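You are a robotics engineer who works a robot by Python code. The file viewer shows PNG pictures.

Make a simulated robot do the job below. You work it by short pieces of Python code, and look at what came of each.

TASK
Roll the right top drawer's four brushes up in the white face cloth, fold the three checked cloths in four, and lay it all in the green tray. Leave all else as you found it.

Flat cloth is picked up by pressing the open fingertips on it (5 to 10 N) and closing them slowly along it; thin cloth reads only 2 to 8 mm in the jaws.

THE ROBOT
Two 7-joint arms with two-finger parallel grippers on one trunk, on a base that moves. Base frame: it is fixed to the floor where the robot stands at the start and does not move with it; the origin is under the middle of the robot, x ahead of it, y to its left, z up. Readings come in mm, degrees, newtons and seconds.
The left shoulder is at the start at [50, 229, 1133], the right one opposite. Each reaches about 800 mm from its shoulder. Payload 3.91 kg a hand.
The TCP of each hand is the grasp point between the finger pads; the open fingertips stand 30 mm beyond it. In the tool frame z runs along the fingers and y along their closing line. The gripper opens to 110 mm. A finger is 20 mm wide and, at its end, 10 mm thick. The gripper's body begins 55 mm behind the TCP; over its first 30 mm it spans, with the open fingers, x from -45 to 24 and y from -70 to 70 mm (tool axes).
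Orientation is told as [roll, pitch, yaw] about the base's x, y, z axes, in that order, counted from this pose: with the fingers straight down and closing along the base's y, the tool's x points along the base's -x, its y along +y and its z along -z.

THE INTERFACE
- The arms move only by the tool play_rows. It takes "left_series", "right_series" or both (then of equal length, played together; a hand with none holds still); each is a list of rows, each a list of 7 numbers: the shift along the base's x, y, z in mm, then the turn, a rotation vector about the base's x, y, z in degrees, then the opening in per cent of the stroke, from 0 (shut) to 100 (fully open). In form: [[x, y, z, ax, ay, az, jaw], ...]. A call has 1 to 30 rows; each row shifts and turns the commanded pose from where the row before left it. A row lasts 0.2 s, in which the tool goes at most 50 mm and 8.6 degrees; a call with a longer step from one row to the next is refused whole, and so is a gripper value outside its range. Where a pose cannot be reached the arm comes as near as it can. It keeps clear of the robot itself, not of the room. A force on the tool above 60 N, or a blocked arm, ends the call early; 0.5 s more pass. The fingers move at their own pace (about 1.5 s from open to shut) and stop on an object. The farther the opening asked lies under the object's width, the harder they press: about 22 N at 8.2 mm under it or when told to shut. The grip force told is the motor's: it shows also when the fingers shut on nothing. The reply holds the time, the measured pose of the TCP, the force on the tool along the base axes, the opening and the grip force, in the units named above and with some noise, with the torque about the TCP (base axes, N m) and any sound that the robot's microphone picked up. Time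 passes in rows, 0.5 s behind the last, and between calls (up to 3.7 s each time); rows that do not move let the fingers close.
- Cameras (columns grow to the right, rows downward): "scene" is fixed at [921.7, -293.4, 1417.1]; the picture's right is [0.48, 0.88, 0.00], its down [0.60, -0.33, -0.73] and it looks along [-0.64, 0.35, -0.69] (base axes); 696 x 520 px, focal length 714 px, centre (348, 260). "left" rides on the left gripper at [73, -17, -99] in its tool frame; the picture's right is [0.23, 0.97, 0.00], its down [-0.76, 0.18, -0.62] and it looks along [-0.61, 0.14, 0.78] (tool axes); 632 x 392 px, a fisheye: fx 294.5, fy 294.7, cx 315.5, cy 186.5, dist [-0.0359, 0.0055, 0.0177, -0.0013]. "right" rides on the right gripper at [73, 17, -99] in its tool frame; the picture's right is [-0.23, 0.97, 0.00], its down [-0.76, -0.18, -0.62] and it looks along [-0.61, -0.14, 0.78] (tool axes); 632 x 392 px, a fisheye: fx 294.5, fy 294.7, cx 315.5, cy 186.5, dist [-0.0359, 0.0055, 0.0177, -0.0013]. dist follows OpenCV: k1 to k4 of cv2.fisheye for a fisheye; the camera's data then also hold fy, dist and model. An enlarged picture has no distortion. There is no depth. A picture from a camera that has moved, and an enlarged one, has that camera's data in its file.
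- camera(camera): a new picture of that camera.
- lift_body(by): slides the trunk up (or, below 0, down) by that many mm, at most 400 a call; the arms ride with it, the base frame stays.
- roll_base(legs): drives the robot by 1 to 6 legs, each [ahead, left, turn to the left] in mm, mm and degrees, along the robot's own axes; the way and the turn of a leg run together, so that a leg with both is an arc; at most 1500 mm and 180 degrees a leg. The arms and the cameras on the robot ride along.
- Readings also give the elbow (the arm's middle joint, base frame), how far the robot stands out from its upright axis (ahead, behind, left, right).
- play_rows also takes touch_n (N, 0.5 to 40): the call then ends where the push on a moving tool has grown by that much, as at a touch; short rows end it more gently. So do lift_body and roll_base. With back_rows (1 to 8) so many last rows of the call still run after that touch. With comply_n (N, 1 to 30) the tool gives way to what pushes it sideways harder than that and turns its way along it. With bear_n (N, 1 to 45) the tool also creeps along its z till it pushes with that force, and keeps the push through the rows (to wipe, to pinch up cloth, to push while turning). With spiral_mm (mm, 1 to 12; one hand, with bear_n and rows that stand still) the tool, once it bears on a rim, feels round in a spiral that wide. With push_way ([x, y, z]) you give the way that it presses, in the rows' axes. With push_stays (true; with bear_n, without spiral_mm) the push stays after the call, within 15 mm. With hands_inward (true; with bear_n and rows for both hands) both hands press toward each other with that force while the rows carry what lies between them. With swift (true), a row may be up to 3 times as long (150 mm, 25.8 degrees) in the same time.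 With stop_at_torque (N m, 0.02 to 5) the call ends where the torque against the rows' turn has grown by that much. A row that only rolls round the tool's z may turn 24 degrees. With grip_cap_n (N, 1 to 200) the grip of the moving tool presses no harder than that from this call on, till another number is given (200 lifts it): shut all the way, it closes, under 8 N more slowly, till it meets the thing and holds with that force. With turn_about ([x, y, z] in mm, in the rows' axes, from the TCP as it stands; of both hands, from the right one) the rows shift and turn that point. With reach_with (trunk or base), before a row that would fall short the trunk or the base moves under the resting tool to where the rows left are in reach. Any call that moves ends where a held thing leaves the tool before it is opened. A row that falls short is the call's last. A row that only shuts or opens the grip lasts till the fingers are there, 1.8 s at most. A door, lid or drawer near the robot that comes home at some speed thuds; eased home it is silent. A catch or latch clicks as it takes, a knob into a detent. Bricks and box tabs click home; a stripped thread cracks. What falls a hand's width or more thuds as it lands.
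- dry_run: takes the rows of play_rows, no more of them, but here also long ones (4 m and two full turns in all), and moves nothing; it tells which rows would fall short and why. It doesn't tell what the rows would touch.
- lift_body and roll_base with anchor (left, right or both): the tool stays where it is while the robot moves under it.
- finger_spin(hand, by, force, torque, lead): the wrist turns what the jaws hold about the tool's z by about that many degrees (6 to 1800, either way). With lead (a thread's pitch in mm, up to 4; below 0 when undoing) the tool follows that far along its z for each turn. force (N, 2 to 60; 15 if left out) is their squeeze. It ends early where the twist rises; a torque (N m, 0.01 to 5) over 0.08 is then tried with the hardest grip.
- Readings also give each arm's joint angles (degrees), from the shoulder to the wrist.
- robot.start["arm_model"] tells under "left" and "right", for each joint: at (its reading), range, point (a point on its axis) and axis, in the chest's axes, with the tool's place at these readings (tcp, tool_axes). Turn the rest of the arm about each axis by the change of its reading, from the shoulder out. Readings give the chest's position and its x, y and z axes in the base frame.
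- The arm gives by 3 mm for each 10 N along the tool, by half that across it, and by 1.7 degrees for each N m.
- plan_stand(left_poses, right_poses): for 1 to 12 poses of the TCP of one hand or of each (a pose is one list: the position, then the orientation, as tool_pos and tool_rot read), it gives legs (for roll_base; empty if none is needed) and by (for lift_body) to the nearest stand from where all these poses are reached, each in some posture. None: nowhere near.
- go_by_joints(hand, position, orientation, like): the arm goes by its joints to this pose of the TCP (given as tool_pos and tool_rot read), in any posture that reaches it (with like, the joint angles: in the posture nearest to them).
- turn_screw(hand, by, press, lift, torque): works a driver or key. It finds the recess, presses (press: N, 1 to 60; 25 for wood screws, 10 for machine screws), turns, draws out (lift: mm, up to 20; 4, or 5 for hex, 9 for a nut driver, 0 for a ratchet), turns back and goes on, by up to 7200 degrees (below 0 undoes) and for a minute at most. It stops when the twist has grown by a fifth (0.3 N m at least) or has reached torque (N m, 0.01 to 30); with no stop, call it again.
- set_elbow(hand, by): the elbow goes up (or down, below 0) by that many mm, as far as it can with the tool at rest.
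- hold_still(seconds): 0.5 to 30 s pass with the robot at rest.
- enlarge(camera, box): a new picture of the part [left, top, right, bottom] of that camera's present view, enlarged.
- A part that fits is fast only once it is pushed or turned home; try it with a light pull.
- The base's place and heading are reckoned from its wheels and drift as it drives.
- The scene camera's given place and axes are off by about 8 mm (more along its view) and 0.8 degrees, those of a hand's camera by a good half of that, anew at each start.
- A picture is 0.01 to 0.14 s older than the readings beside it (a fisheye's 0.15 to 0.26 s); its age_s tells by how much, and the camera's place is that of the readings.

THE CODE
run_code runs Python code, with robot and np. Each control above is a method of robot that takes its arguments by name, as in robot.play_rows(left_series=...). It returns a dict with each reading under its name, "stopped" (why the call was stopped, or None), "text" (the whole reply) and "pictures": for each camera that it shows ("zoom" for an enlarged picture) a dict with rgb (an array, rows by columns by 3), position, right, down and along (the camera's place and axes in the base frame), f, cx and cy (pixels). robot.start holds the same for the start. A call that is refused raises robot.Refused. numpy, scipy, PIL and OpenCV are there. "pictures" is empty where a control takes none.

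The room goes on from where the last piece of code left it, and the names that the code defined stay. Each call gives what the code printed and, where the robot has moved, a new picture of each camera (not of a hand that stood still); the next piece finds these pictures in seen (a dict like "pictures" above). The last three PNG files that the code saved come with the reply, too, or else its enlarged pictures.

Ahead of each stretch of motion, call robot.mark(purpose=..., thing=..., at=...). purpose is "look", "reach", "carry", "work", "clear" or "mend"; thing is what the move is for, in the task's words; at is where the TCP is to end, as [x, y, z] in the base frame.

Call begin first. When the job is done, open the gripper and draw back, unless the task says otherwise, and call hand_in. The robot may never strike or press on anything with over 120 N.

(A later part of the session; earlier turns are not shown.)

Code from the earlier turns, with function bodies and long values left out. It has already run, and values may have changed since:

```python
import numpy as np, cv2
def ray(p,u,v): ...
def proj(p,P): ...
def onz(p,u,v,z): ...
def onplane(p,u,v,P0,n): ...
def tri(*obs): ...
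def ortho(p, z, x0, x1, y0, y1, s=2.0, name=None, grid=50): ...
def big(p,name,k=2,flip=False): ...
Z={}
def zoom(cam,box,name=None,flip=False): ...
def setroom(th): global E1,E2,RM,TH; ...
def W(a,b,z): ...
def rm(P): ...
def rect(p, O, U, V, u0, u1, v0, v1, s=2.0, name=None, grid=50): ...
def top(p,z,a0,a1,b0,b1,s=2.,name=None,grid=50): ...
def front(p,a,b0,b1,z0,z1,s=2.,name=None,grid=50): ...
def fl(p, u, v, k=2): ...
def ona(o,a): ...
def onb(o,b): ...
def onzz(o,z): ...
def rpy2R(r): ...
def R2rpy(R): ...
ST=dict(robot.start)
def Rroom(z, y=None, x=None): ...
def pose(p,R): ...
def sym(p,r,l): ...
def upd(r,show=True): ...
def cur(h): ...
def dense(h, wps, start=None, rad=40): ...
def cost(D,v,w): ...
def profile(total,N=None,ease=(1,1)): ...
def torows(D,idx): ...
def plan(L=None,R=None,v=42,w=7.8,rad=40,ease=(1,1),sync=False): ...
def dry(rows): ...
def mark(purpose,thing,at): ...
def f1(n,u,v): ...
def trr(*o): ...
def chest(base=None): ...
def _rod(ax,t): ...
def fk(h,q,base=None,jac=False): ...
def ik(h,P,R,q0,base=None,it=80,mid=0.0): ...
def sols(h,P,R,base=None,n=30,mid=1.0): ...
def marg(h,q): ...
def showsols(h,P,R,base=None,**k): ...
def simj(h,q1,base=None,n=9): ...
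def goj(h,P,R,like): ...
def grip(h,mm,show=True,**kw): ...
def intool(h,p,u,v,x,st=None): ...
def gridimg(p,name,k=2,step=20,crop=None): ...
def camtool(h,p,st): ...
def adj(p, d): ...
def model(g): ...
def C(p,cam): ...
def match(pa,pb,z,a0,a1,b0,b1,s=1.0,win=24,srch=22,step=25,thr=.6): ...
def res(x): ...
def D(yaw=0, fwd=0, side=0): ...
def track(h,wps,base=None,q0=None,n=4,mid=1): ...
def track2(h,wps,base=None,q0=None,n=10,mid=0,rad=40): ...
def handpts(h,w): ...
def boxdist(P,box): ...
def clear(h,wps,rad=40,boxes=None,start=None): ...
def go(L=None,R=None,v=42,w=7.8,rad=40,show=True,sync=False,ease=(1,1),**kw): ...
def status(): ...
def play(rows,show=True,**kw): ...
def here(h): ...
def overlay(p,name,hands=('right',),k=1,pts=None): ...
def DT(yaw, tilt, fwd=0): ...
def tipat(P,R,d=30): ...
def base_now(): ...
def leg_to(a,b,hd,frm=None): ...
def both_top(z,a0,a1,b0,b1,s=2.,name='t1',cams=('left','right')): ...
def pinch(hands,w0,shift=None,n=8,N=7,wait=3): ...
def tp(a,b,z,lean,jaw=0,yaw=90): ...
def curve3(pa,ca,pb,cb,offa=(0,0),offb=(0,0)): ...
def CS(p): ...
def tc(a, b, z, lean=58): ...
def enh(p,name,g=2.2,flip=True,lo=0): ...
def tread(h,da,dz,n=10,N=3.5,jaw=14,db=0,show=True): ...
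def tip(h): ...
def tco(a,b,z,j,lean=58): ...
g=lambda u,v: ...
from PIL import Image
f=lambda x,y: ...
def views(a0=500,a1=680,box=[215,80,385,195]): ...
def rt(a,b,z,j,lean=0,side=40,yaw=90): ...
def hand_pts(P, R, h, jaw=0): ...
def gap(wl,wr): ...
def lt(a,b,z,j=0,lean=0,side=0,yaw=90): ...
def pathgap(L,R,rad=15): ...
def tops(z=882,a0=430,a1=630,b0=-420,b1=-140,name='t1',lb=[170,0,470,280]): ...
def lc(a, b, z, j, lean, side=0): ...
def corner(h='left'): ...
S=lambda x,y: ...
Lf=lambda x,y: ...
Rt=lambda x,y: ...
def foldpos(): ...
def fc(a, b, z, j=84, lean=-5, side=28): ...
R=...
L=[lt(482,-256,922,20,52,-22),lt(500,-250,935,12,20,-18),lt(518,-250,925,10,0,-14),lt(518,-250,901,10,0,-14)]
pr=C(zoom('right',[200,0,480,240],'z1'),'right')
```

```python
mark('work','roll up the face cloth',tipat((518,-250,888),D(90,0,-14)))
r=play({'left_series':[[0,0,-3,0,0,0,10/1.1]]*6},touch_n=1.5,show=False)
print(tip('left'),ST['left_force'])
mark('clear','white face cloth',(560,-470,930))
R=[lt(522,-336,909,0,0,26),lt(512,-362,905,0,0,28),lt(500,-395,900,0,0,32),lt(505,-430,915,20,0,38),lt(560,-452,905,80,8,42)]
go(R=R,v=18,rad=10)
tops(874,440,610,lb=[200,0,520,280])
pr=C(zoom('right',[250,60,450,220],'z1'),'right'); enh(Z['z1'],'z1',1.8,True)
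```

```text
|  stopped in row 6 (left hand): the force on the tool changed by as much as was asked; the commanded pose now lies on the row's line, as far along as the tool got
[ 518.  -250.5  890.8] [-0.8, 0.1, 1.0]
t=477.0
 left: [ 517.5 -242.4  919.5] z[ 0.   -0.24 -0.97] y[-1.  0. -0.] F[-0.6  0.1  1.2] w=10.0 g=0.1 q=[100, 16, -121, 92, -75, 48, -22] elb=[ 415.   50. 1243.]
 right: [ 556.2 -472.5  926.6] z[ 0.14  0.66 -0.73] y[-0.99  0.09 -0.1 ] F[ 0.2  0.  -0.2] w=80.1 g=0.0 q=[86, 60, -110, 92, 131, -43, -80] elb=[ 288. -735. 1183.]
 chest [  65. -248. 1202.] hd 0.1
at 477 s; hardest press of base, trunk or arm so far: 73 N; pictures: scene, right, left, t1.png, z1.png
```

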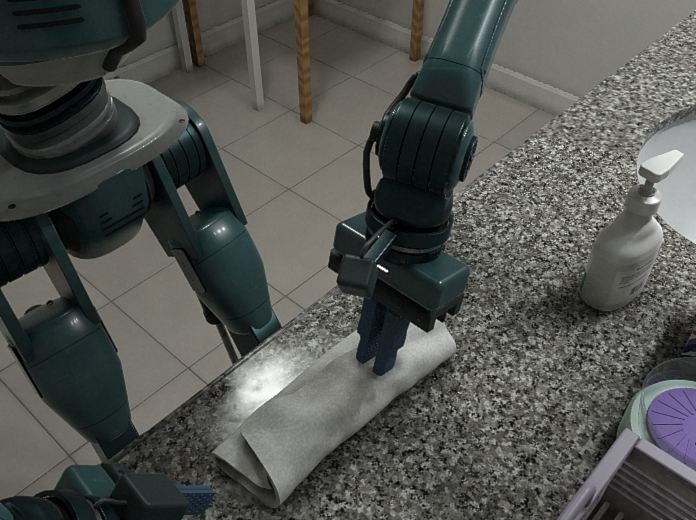

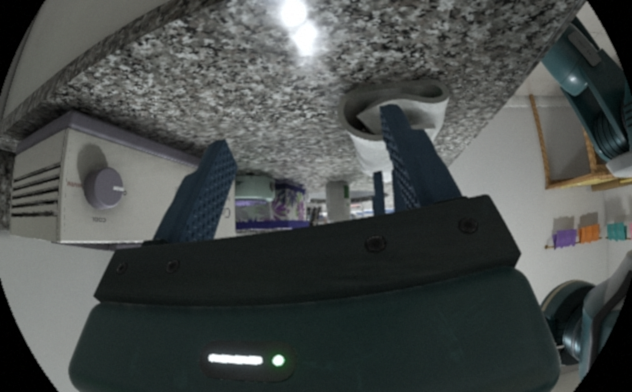

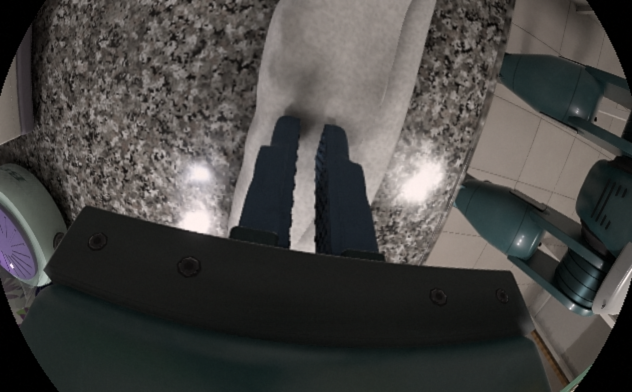

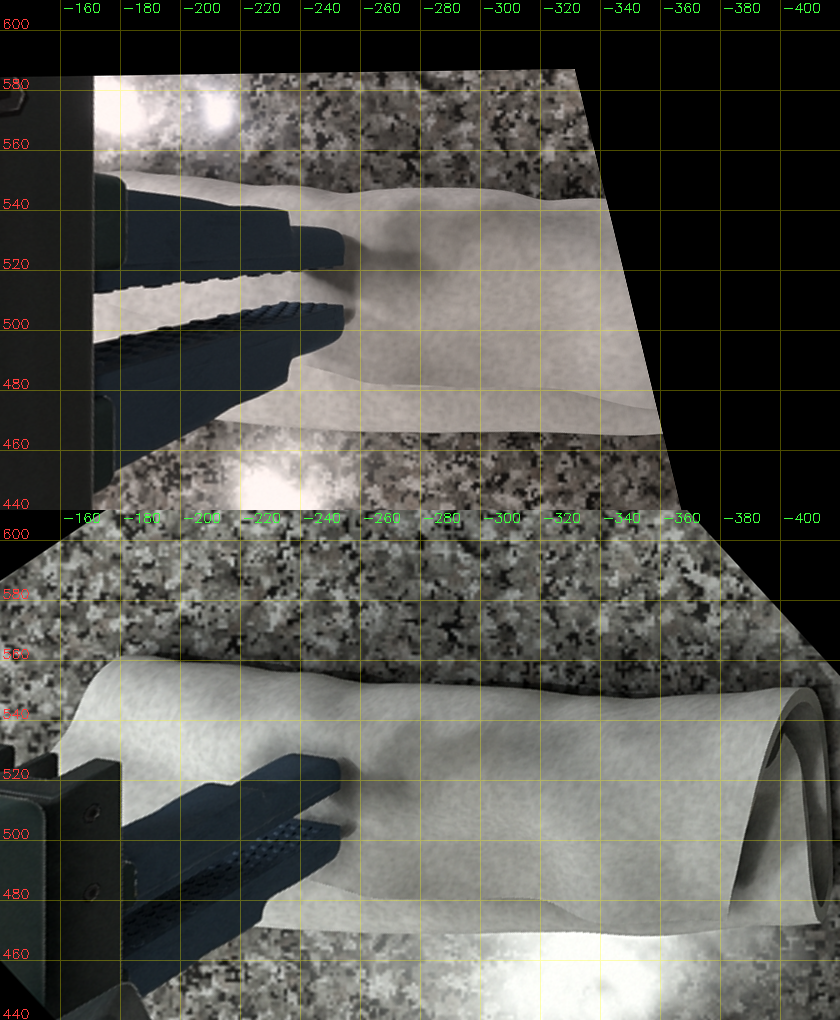

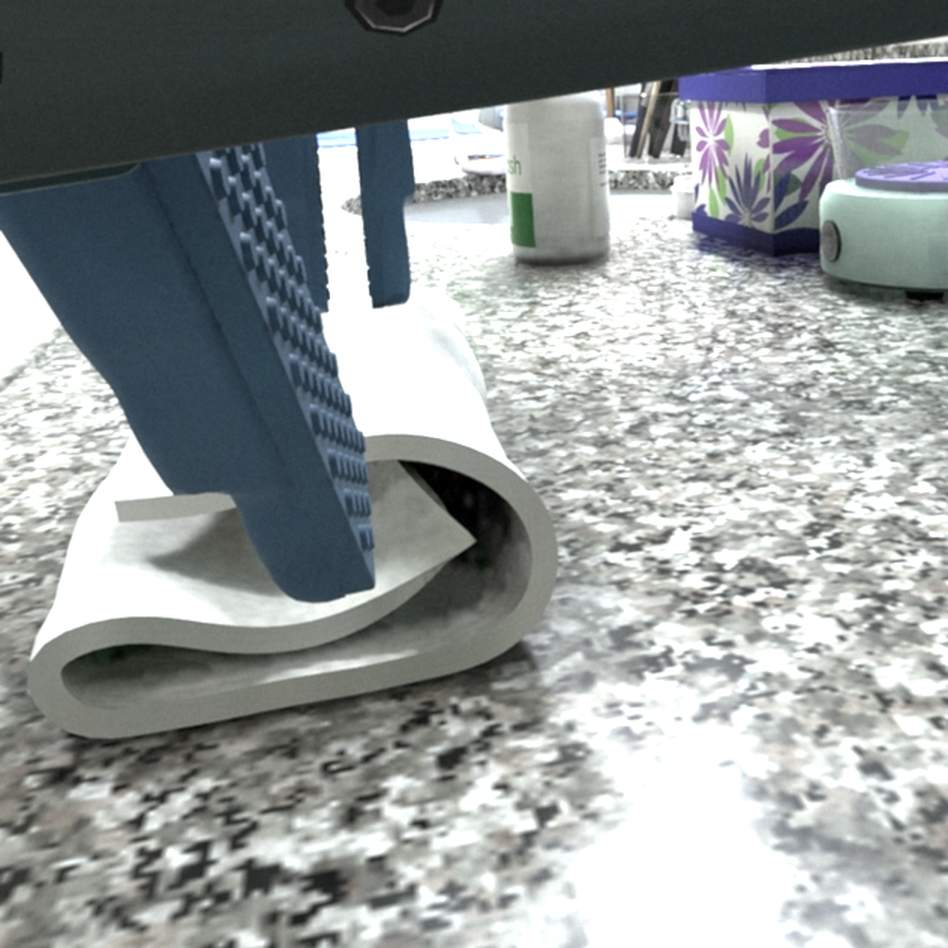

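```python
mark('work','roll up the face cloth',(574,-252,919))
rows=plan(L=[lt(575,-252,889.5,10,2,-3)],v=5.5,w=2)
rows['left_series']=[[0,0,0,0,0,0,10/1.1]]*2+rows['left_series']
print(len(rows['left_series']))
r=play(rows,bear_n=4,push_way=[0,0,-1])
print(tip('left'))
tops(876,470,640,lb=[200,0,520,280])
pr=C(zoom('right',[240,60,420,200],'z1'),'right'); enh(Z['z1'],'z1',1.8,True)
```

```text
15
t=480.5
 left: [ 574.2 -250.3  917.6] z[ 0.03 -0.05 -1.  ] y[-1.    0.   -0.03] F[-1.   1.1  3.6] w=10.0 g=0.0 q=[98, 5, -121, 73, -72, 60, -28] elb=[ 424.   -9. 1233.]
 right: [ 555.8 -472.3  927. ] z[ 0.14  0.66 -0.73] y[-0.99  0.09 -0.1 ] F[ 0.2  0.3 -0.2] w=80.1 g=0.1 q=[86, 60, -110, 92, 131, -43, -80] elb=[ 288. -735. 1184.]
 chest [  65. -248. 1202.] hd 0.1
[ 575.1 -251.8  887.7]
at 481 s; hardest press of base, trunk or arm so far: 73 N; pictures: scene, left, t1.png, z1.png
```

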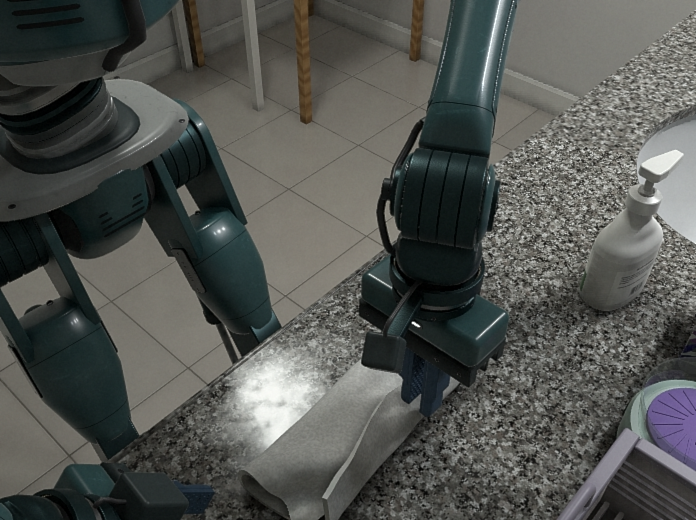

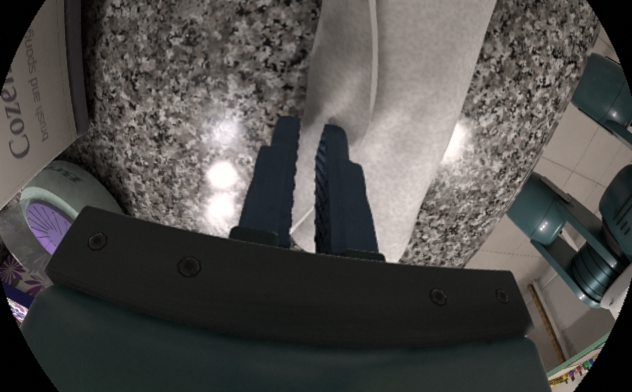

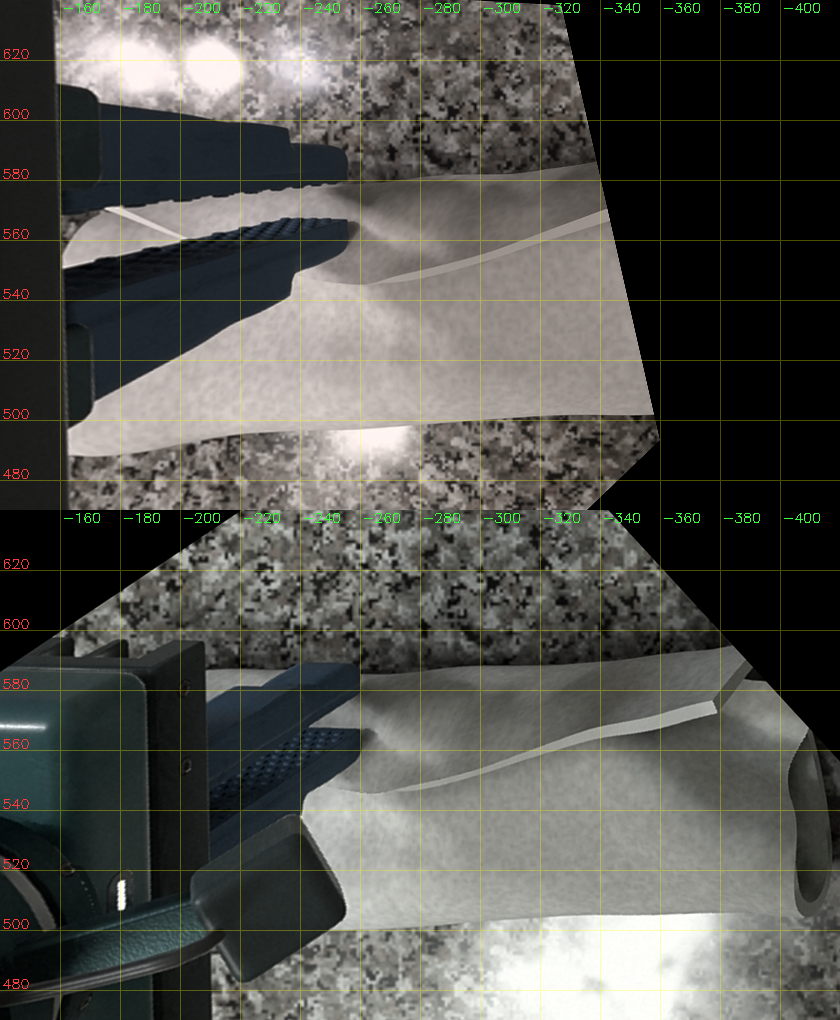

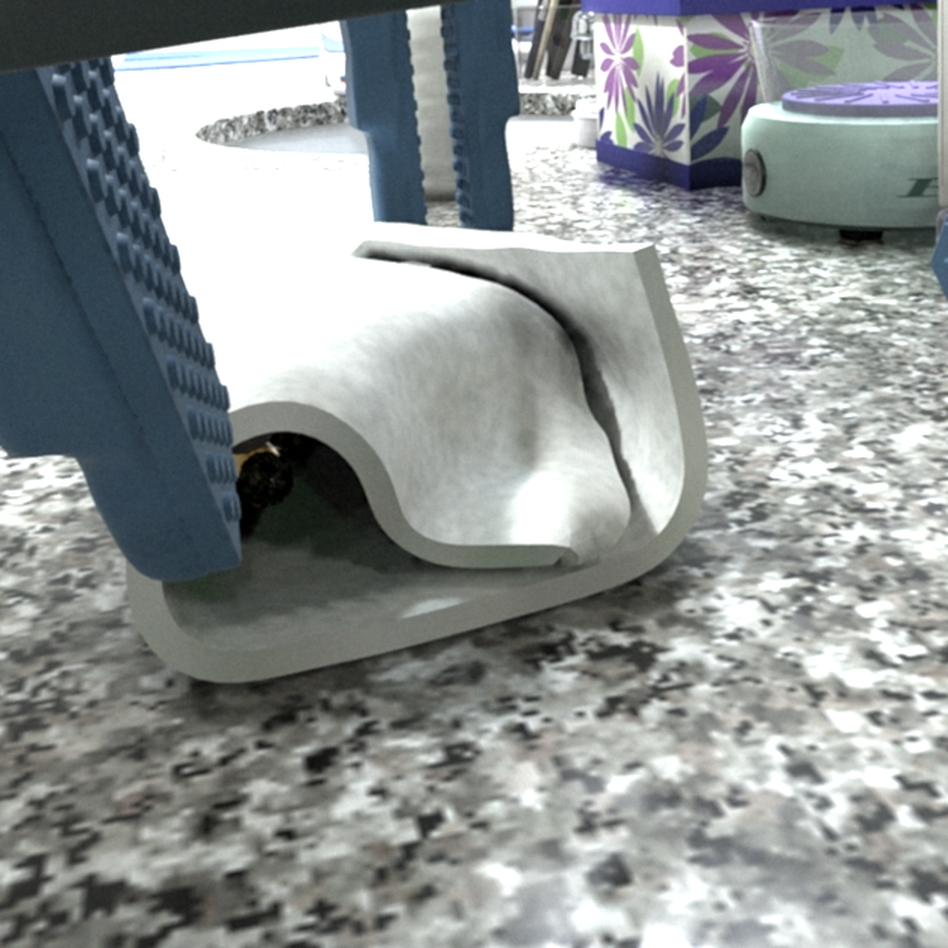

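```python
status()
```

```text
t=480.5
 left: [ 574.2 -250.3  917.6] z[ 0.03 -0.05 -1.  ] y[-1.    0.   -0.03] F[-1.   1.1  3.6] w=10.0 g=0.0 q=[98, 5, -121, 73, -72, 60, -28] elb=[ 424.   -9. 1233.]
 right: [ 555.8 -472.3  927. ] z[ 0.14  0.66 -0.73] y[-0.99  0.09 -0.1 ] F[ 0.2  0.3 -0.2] w=80.1 g=0.1 q=[86, 60, -110, 92, 131, -43, -80] elb=[ 288. -735. 1184.]
 chest [  65. -248. 1202.] hd 0.1
at 481 s; hardest press of base, trunk or arm so far: 73 N; pictures: none, as the robot has not moved
```

```python
p=zoom('right',[190,50,430,230],'z1'); enh(p,'z1',1.8,True)
tops(882,460,660,-430,-130,'t1')
p=zoom('scene',[180,290,480,515],'z2')
```

```text
at 481 s; hardest press of base, trunk or arm so far: 73 N; pictures: z1.png, t1.png, z2.png
```

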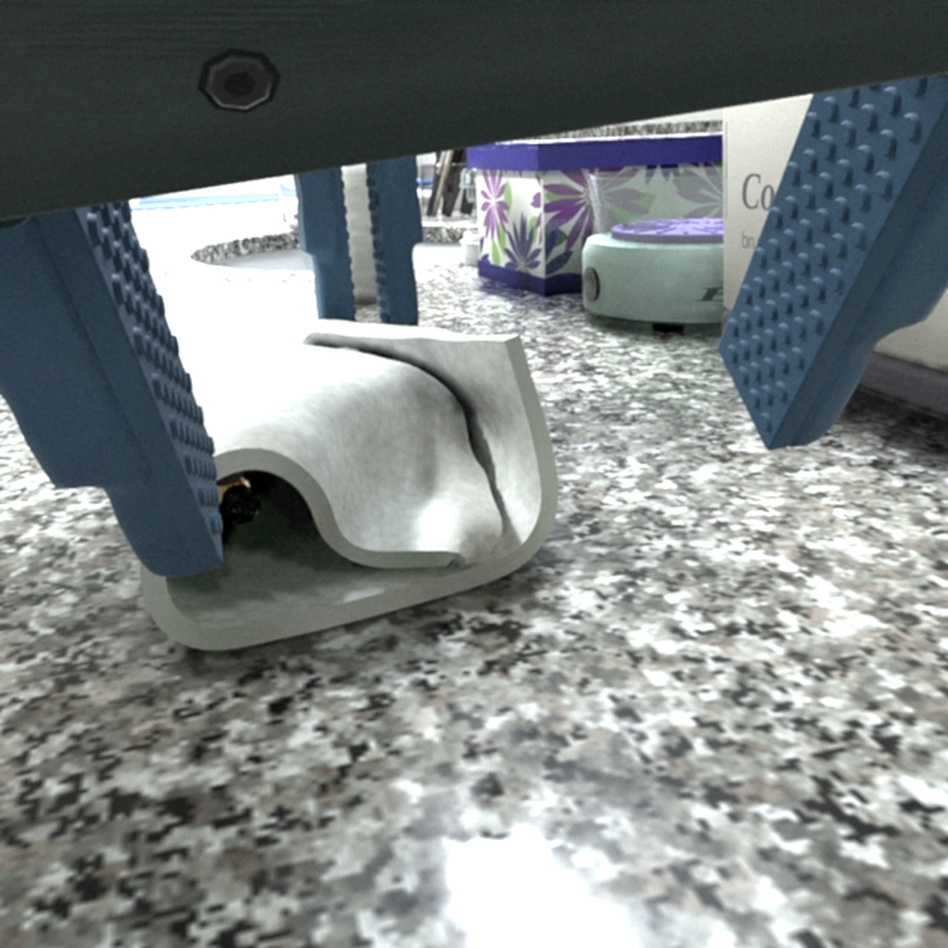

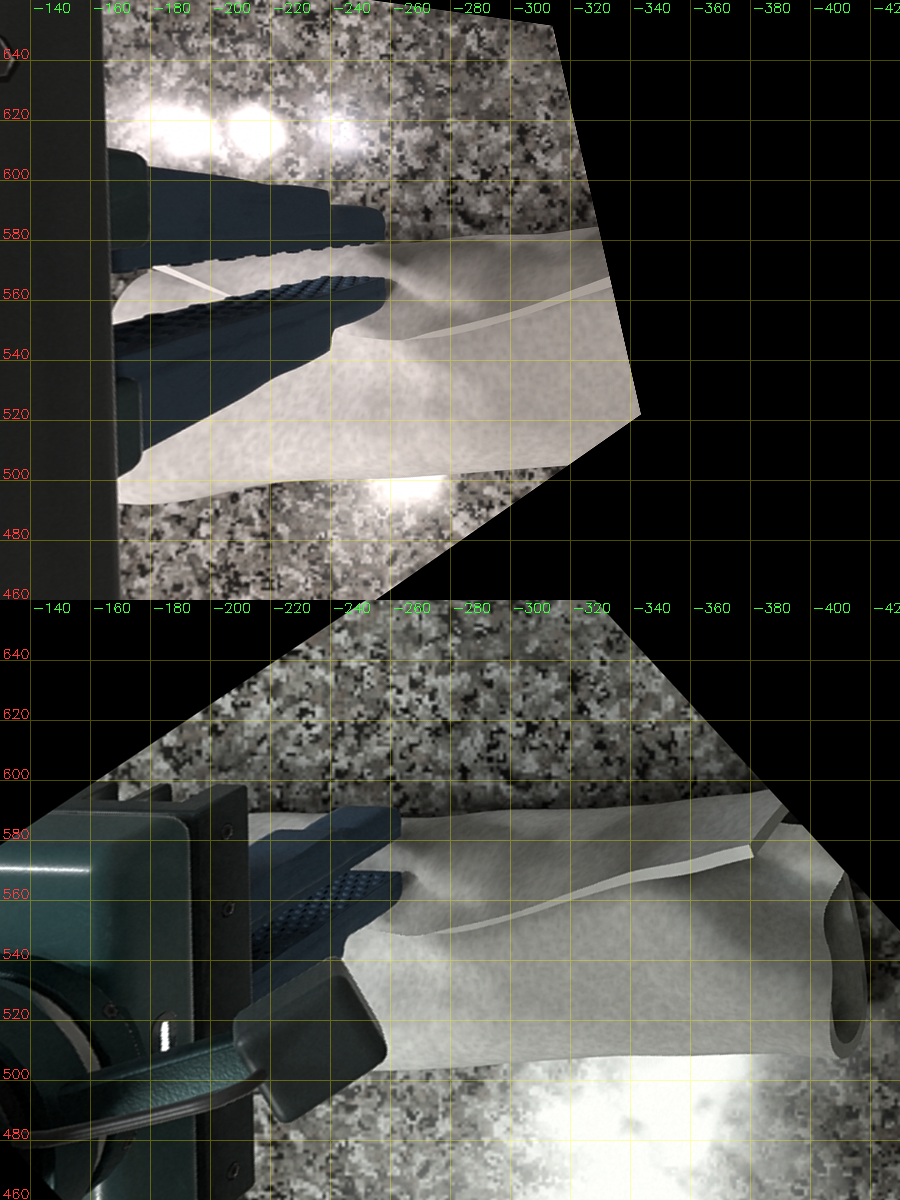

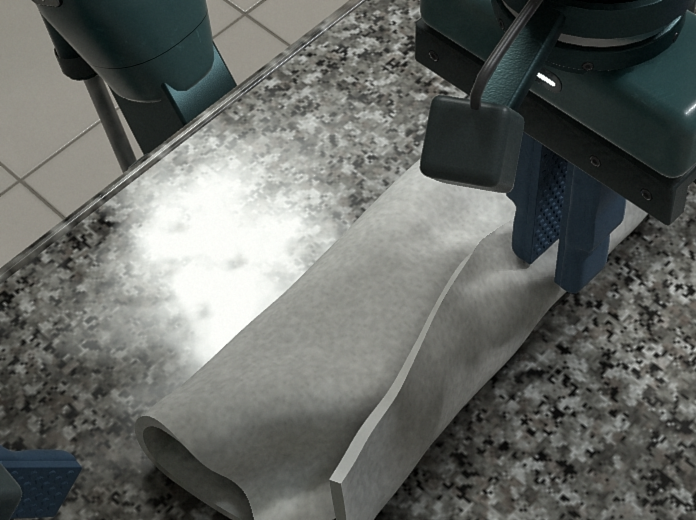

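```python
mark('work','face cloth roll',(587,-250,917))
r=tread('left',12,0,n=4,N=4,jaw=10)
p=zoom('right',[190,50,430,230],'z1'); enh(p,'z1',1.8,True)
tops(882,460,660,-430,-130,'t1')
print(tip('left'))
```

```text
t=482.2
 left: [ 586.1 -250.   915.2] z[ 0.03 -0.05 -1.  ] y[-1.    0.   -0.03] F[-0.8  0.3  0.5] w=10.0 g=0.1 q=[96, 4, -120, 69, -72, 61, -31] elb=[ 424.  -13. 1227.]
 right: [ 556.1 -472.4  926.9] z[ 0.14  0.66 -0.73] y[-0.99  0.09 -0.1 ] F[0.2 0.3 0. ] w=80.1 g=0.1 q=[86, 60, -110, 92, 131, -43, -80] elb=[ 288. -735. 1184.]
 chest [  65. -248. 1202.] hd 0.1
[ 587.  -251.6  885.3]
at 483 s; hardest press of base, trunk or arm so far: 73 N; pictures: scene, left, z1.png, t1.png
```

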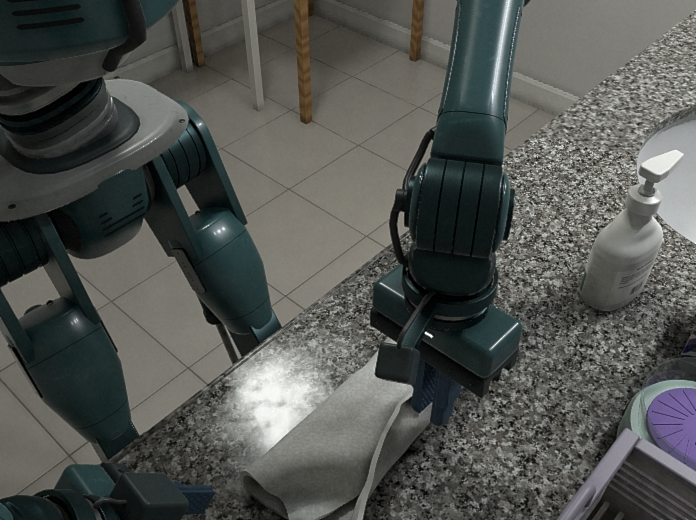

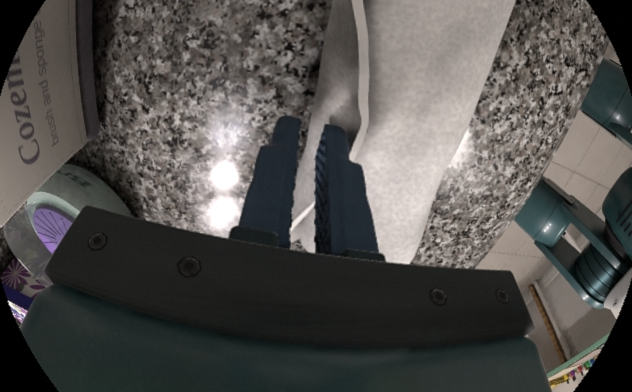

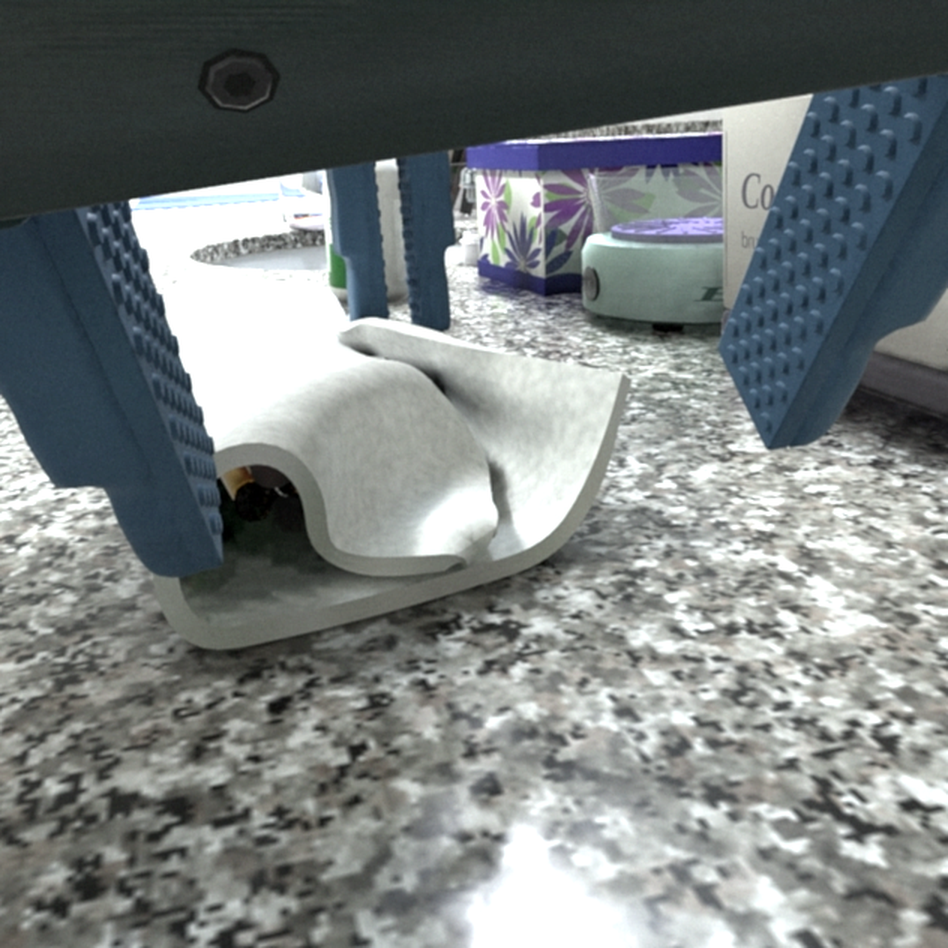

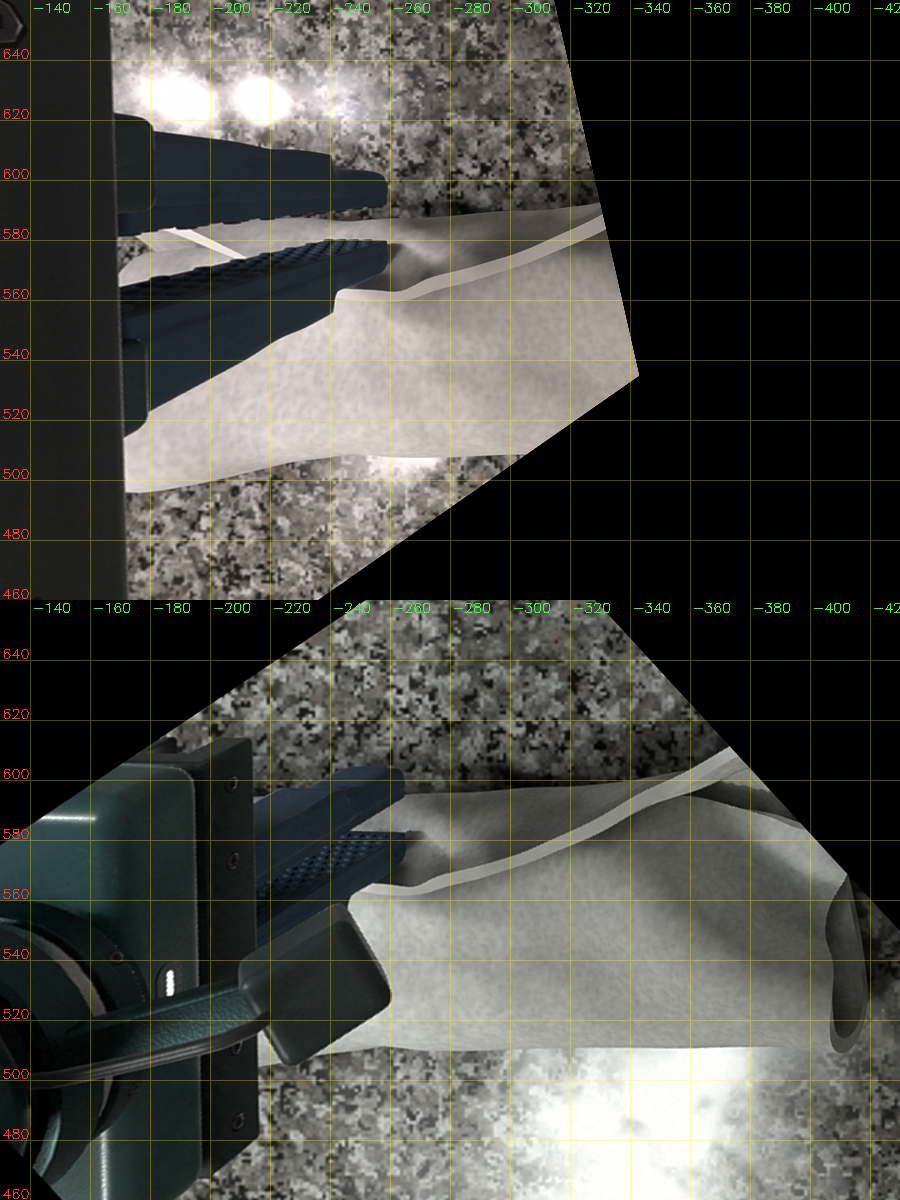

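```python
mark('reach','face cloth roll',(548,-250,940))
R=cur('left')[1] if isinstance(cur('left'),tuple) else None
print(cur('left'))
r=go(L=[lt(590,-252,918,10,2,-3),lt(548,-254,912,10,2,-3)],v=22,rad=15)
p=zoom('right',[190,50,430,230],'z1'); enh(p,'z1',1.8,True)
tops(882,460,660,-430,-130,'t1')
print(tip('left'))
```

```text
(array([635.7, -43.4, 915.2]), array([[ 0.32676946, -0.94402496,  0.04515081],
       [-0.94365389, -0.32854102, -0.03972571],
       [ 0.05233596, -0.02962559, -0.99819   ]]))
t=484.2
 left: [ 546.2 -252.6  941.9] z[ 0.04 -0.05 -1.  ] y[-1.    0.   -0.04] F[-0.7  0.5  0. ] w=10.0 g=0.1 q=[102, 7, -120, 82, -74, 60, -22] elb=[ 419.    2. 1258.]
 right: [ 555.9 -472.4  926.9] z[ 0.14  0.66 -0.73] y[-0.99  0.09 -0.1 ] F[ 0.1  0.1 -0.1] w=80.1 g=0.2 q=[86, 60, -110, 92, 131, -43, -80] elb=[ 288. -735. 1184.]
 chest [  65. -248. 1202.] hd 0.1
[ 547.4 -254.1  912. ]
at 484 s; hardest press of base, trunk or arm so far: 73 N; pictures: scene, left, z1.png, t1.png
```

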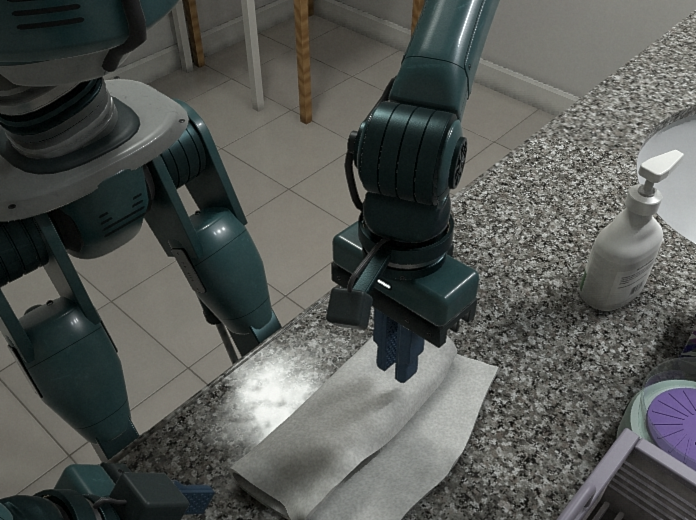

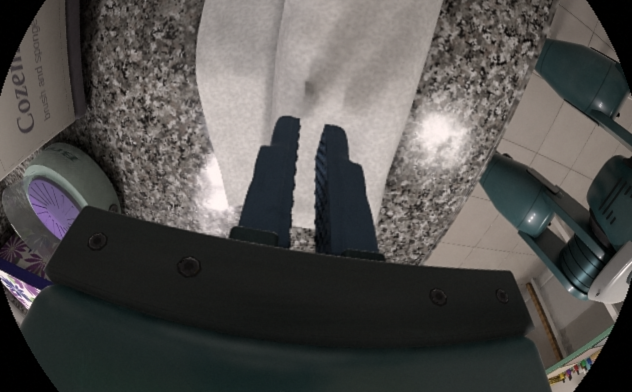

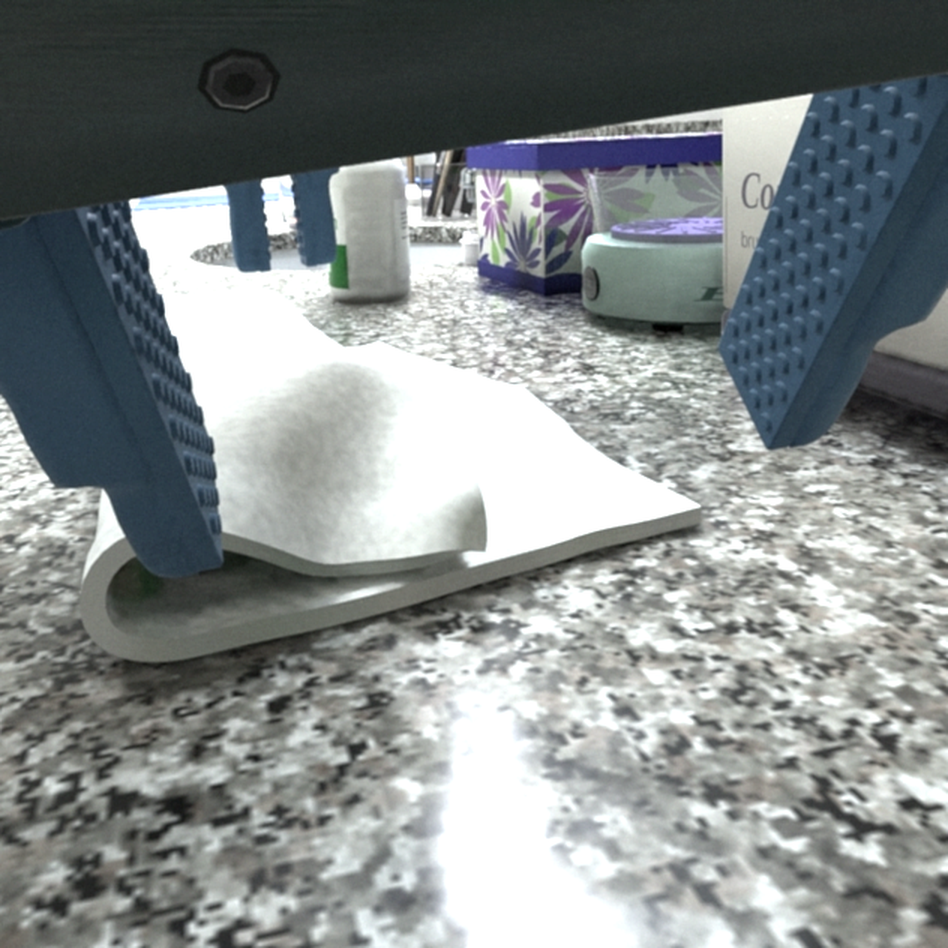

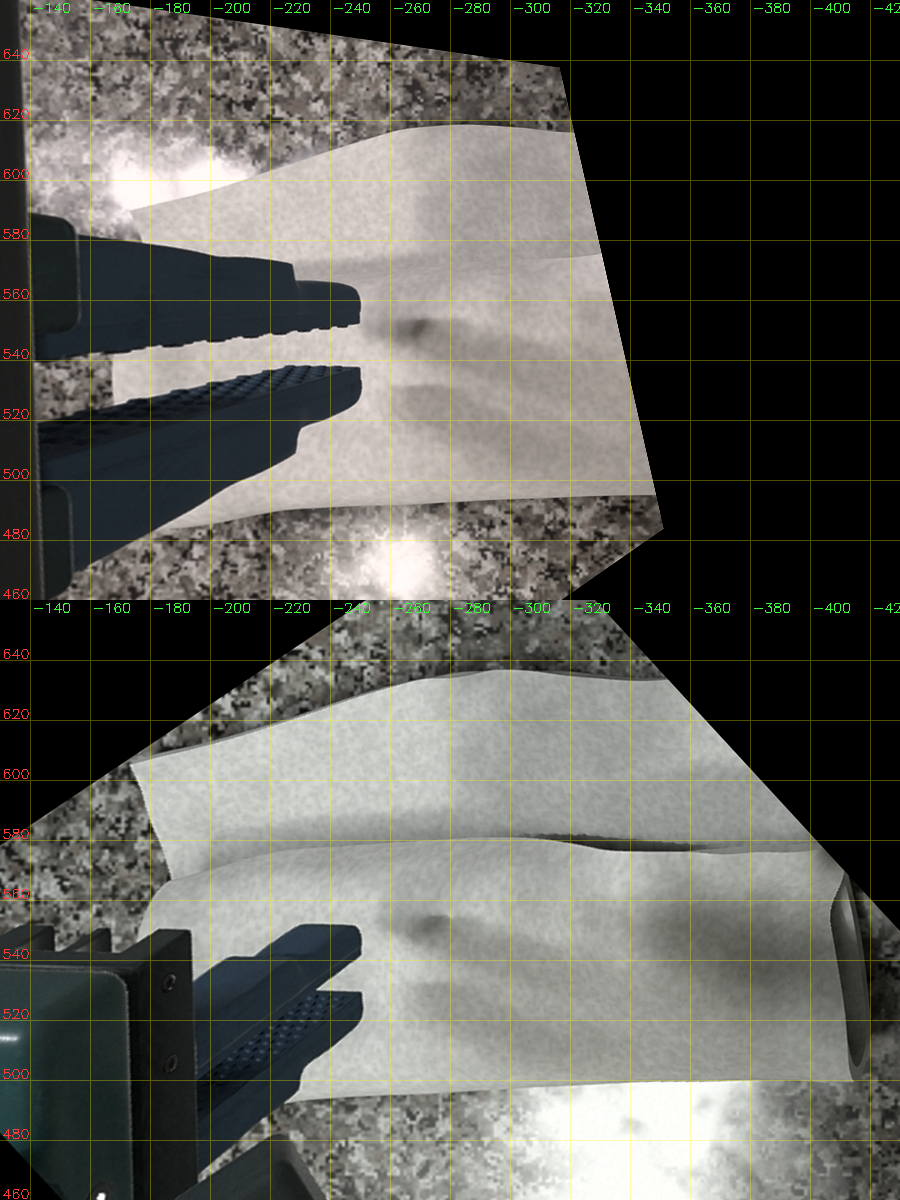

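```python
p=zoom('right',[200,60,400,210],'z1'); enh(p,'z1',1.15,True)
p=zoom('scene',[270,360,480,518],'z2'); enh(p,'z2',1.5,False)
p=zoom('left',[190,0,390,150],'z3'); enh(p,'z3',1.2,True)
```

```text
at 484 s; hardest press of base, trunk or arm so far: 73 N; pictures: z1.png, z2.png, z3.png
```

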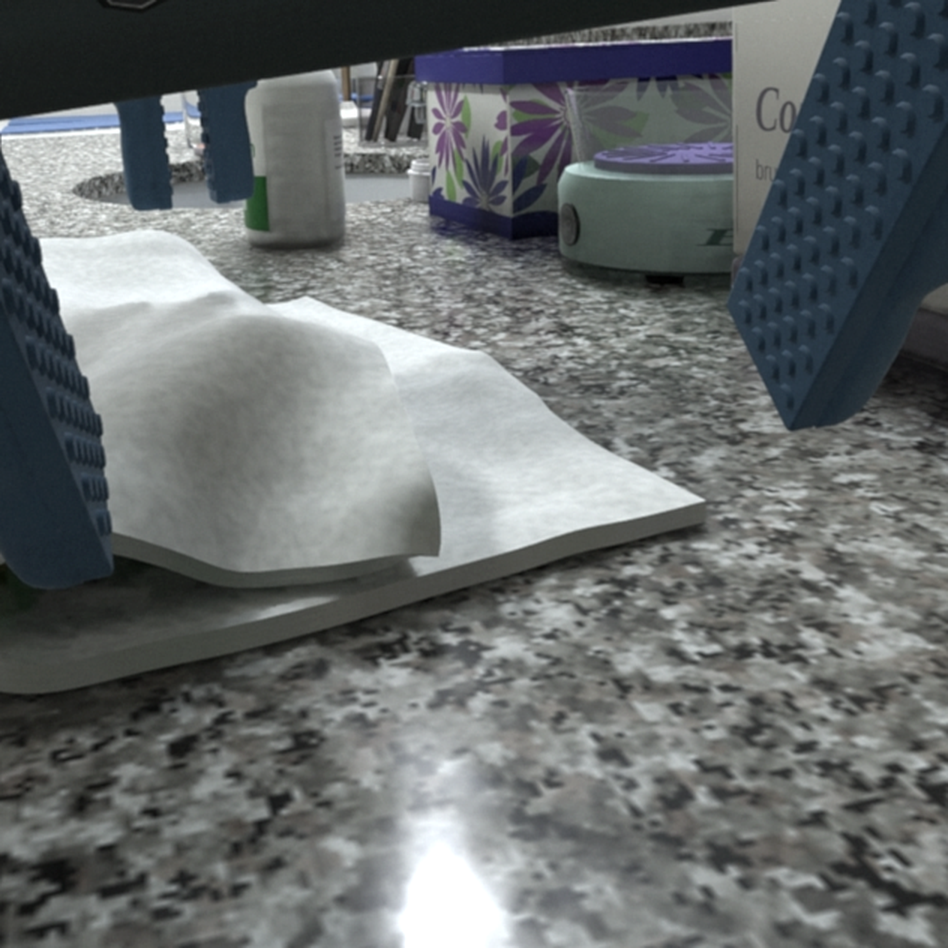

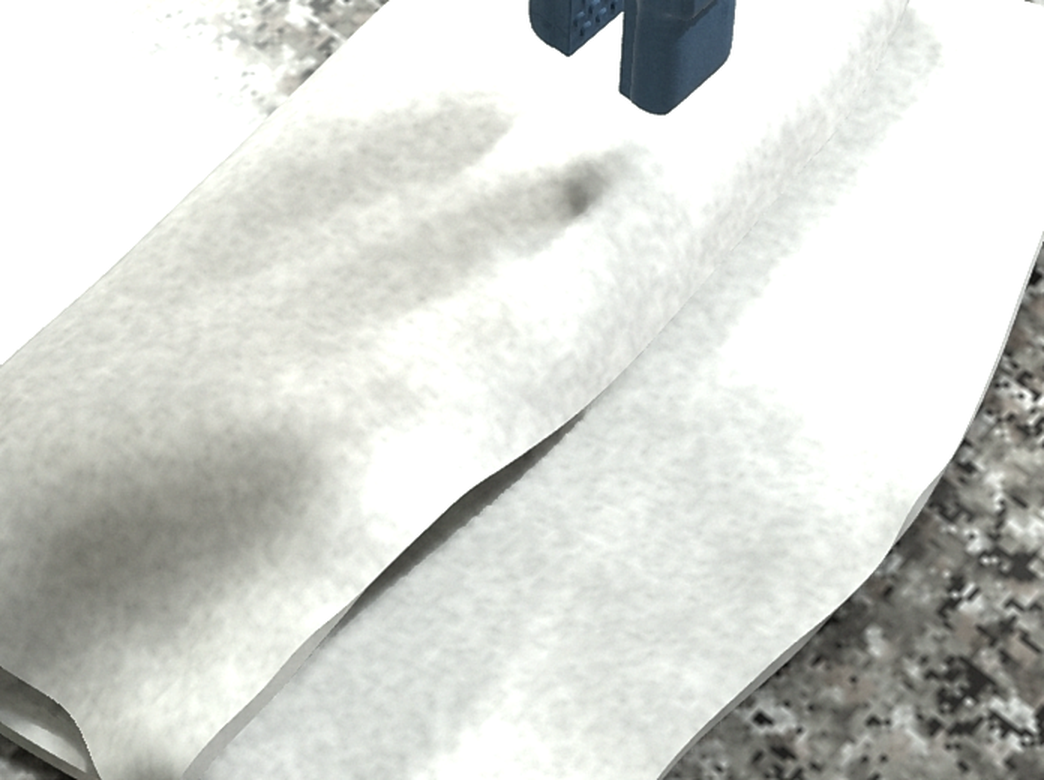

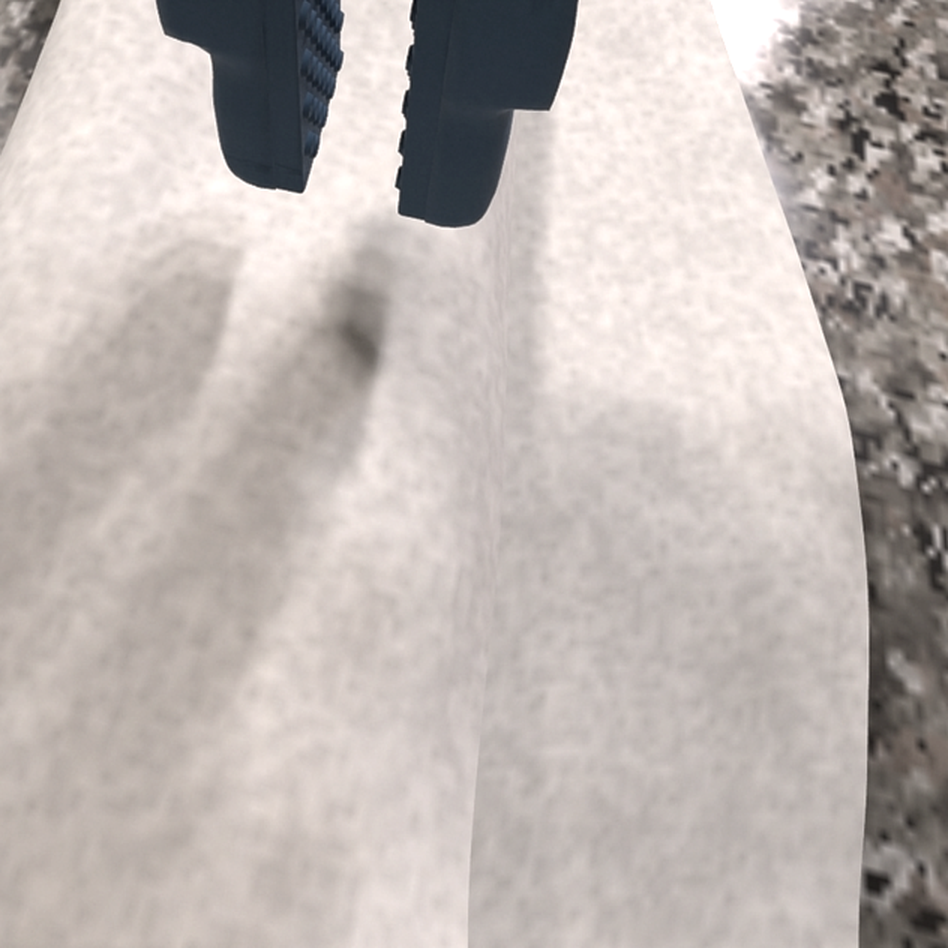

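```python
mark('work','face cloth roll',(600,-252,915))
r=play({'left_series':[[0,0,-9,0,0,0,10/1.1]]*2},show=False)
r=play({'left_series':[[0,0,-3,0,0,0,10/1.1]]*5},touch_n=1.5)
print(tip('left'))
p=zoom('right',[200,60,400,210],'z1'); enh(p,'z1',1.15,True)
tops(882,460,660,-430,-130,'t1')
```

```text
t=486.5 STOP: stopped in row 5 (left hand): the force on the tool changed by as much as was asked; the commanded pose now lies on the row's line, as far along as the tool got
 left: [ 546.8 -252.4  916.4] z[ 0.04 -0.05 -1.  ] y[-1.    0.   -0.04] F[-1.   0.4  1.2] w=10.0 g=0.1 q=[99, 6, -122, 81, -76, 59, -21] elb=[ 422.   -2. 1242.]
 right: [ 555.9 -472.4  926.8] z[ 0.14  0.66 -0.73] y[-0.99  0.09 -0.1 ] F[0.2 0.3 0. ] w=80.1 g=0.1 q=[86, 60, -110, 92, 131, -43, -80] elb=[ 288. -735. 1183.]
 chest [  65. -248. 1202.] hd 0.1
[ 548.  -253.8  886.5]
at 487 s; hardest press of base, trunk or arm so far: 73 N; pictures: scene, left, z1.png, t1.png
```

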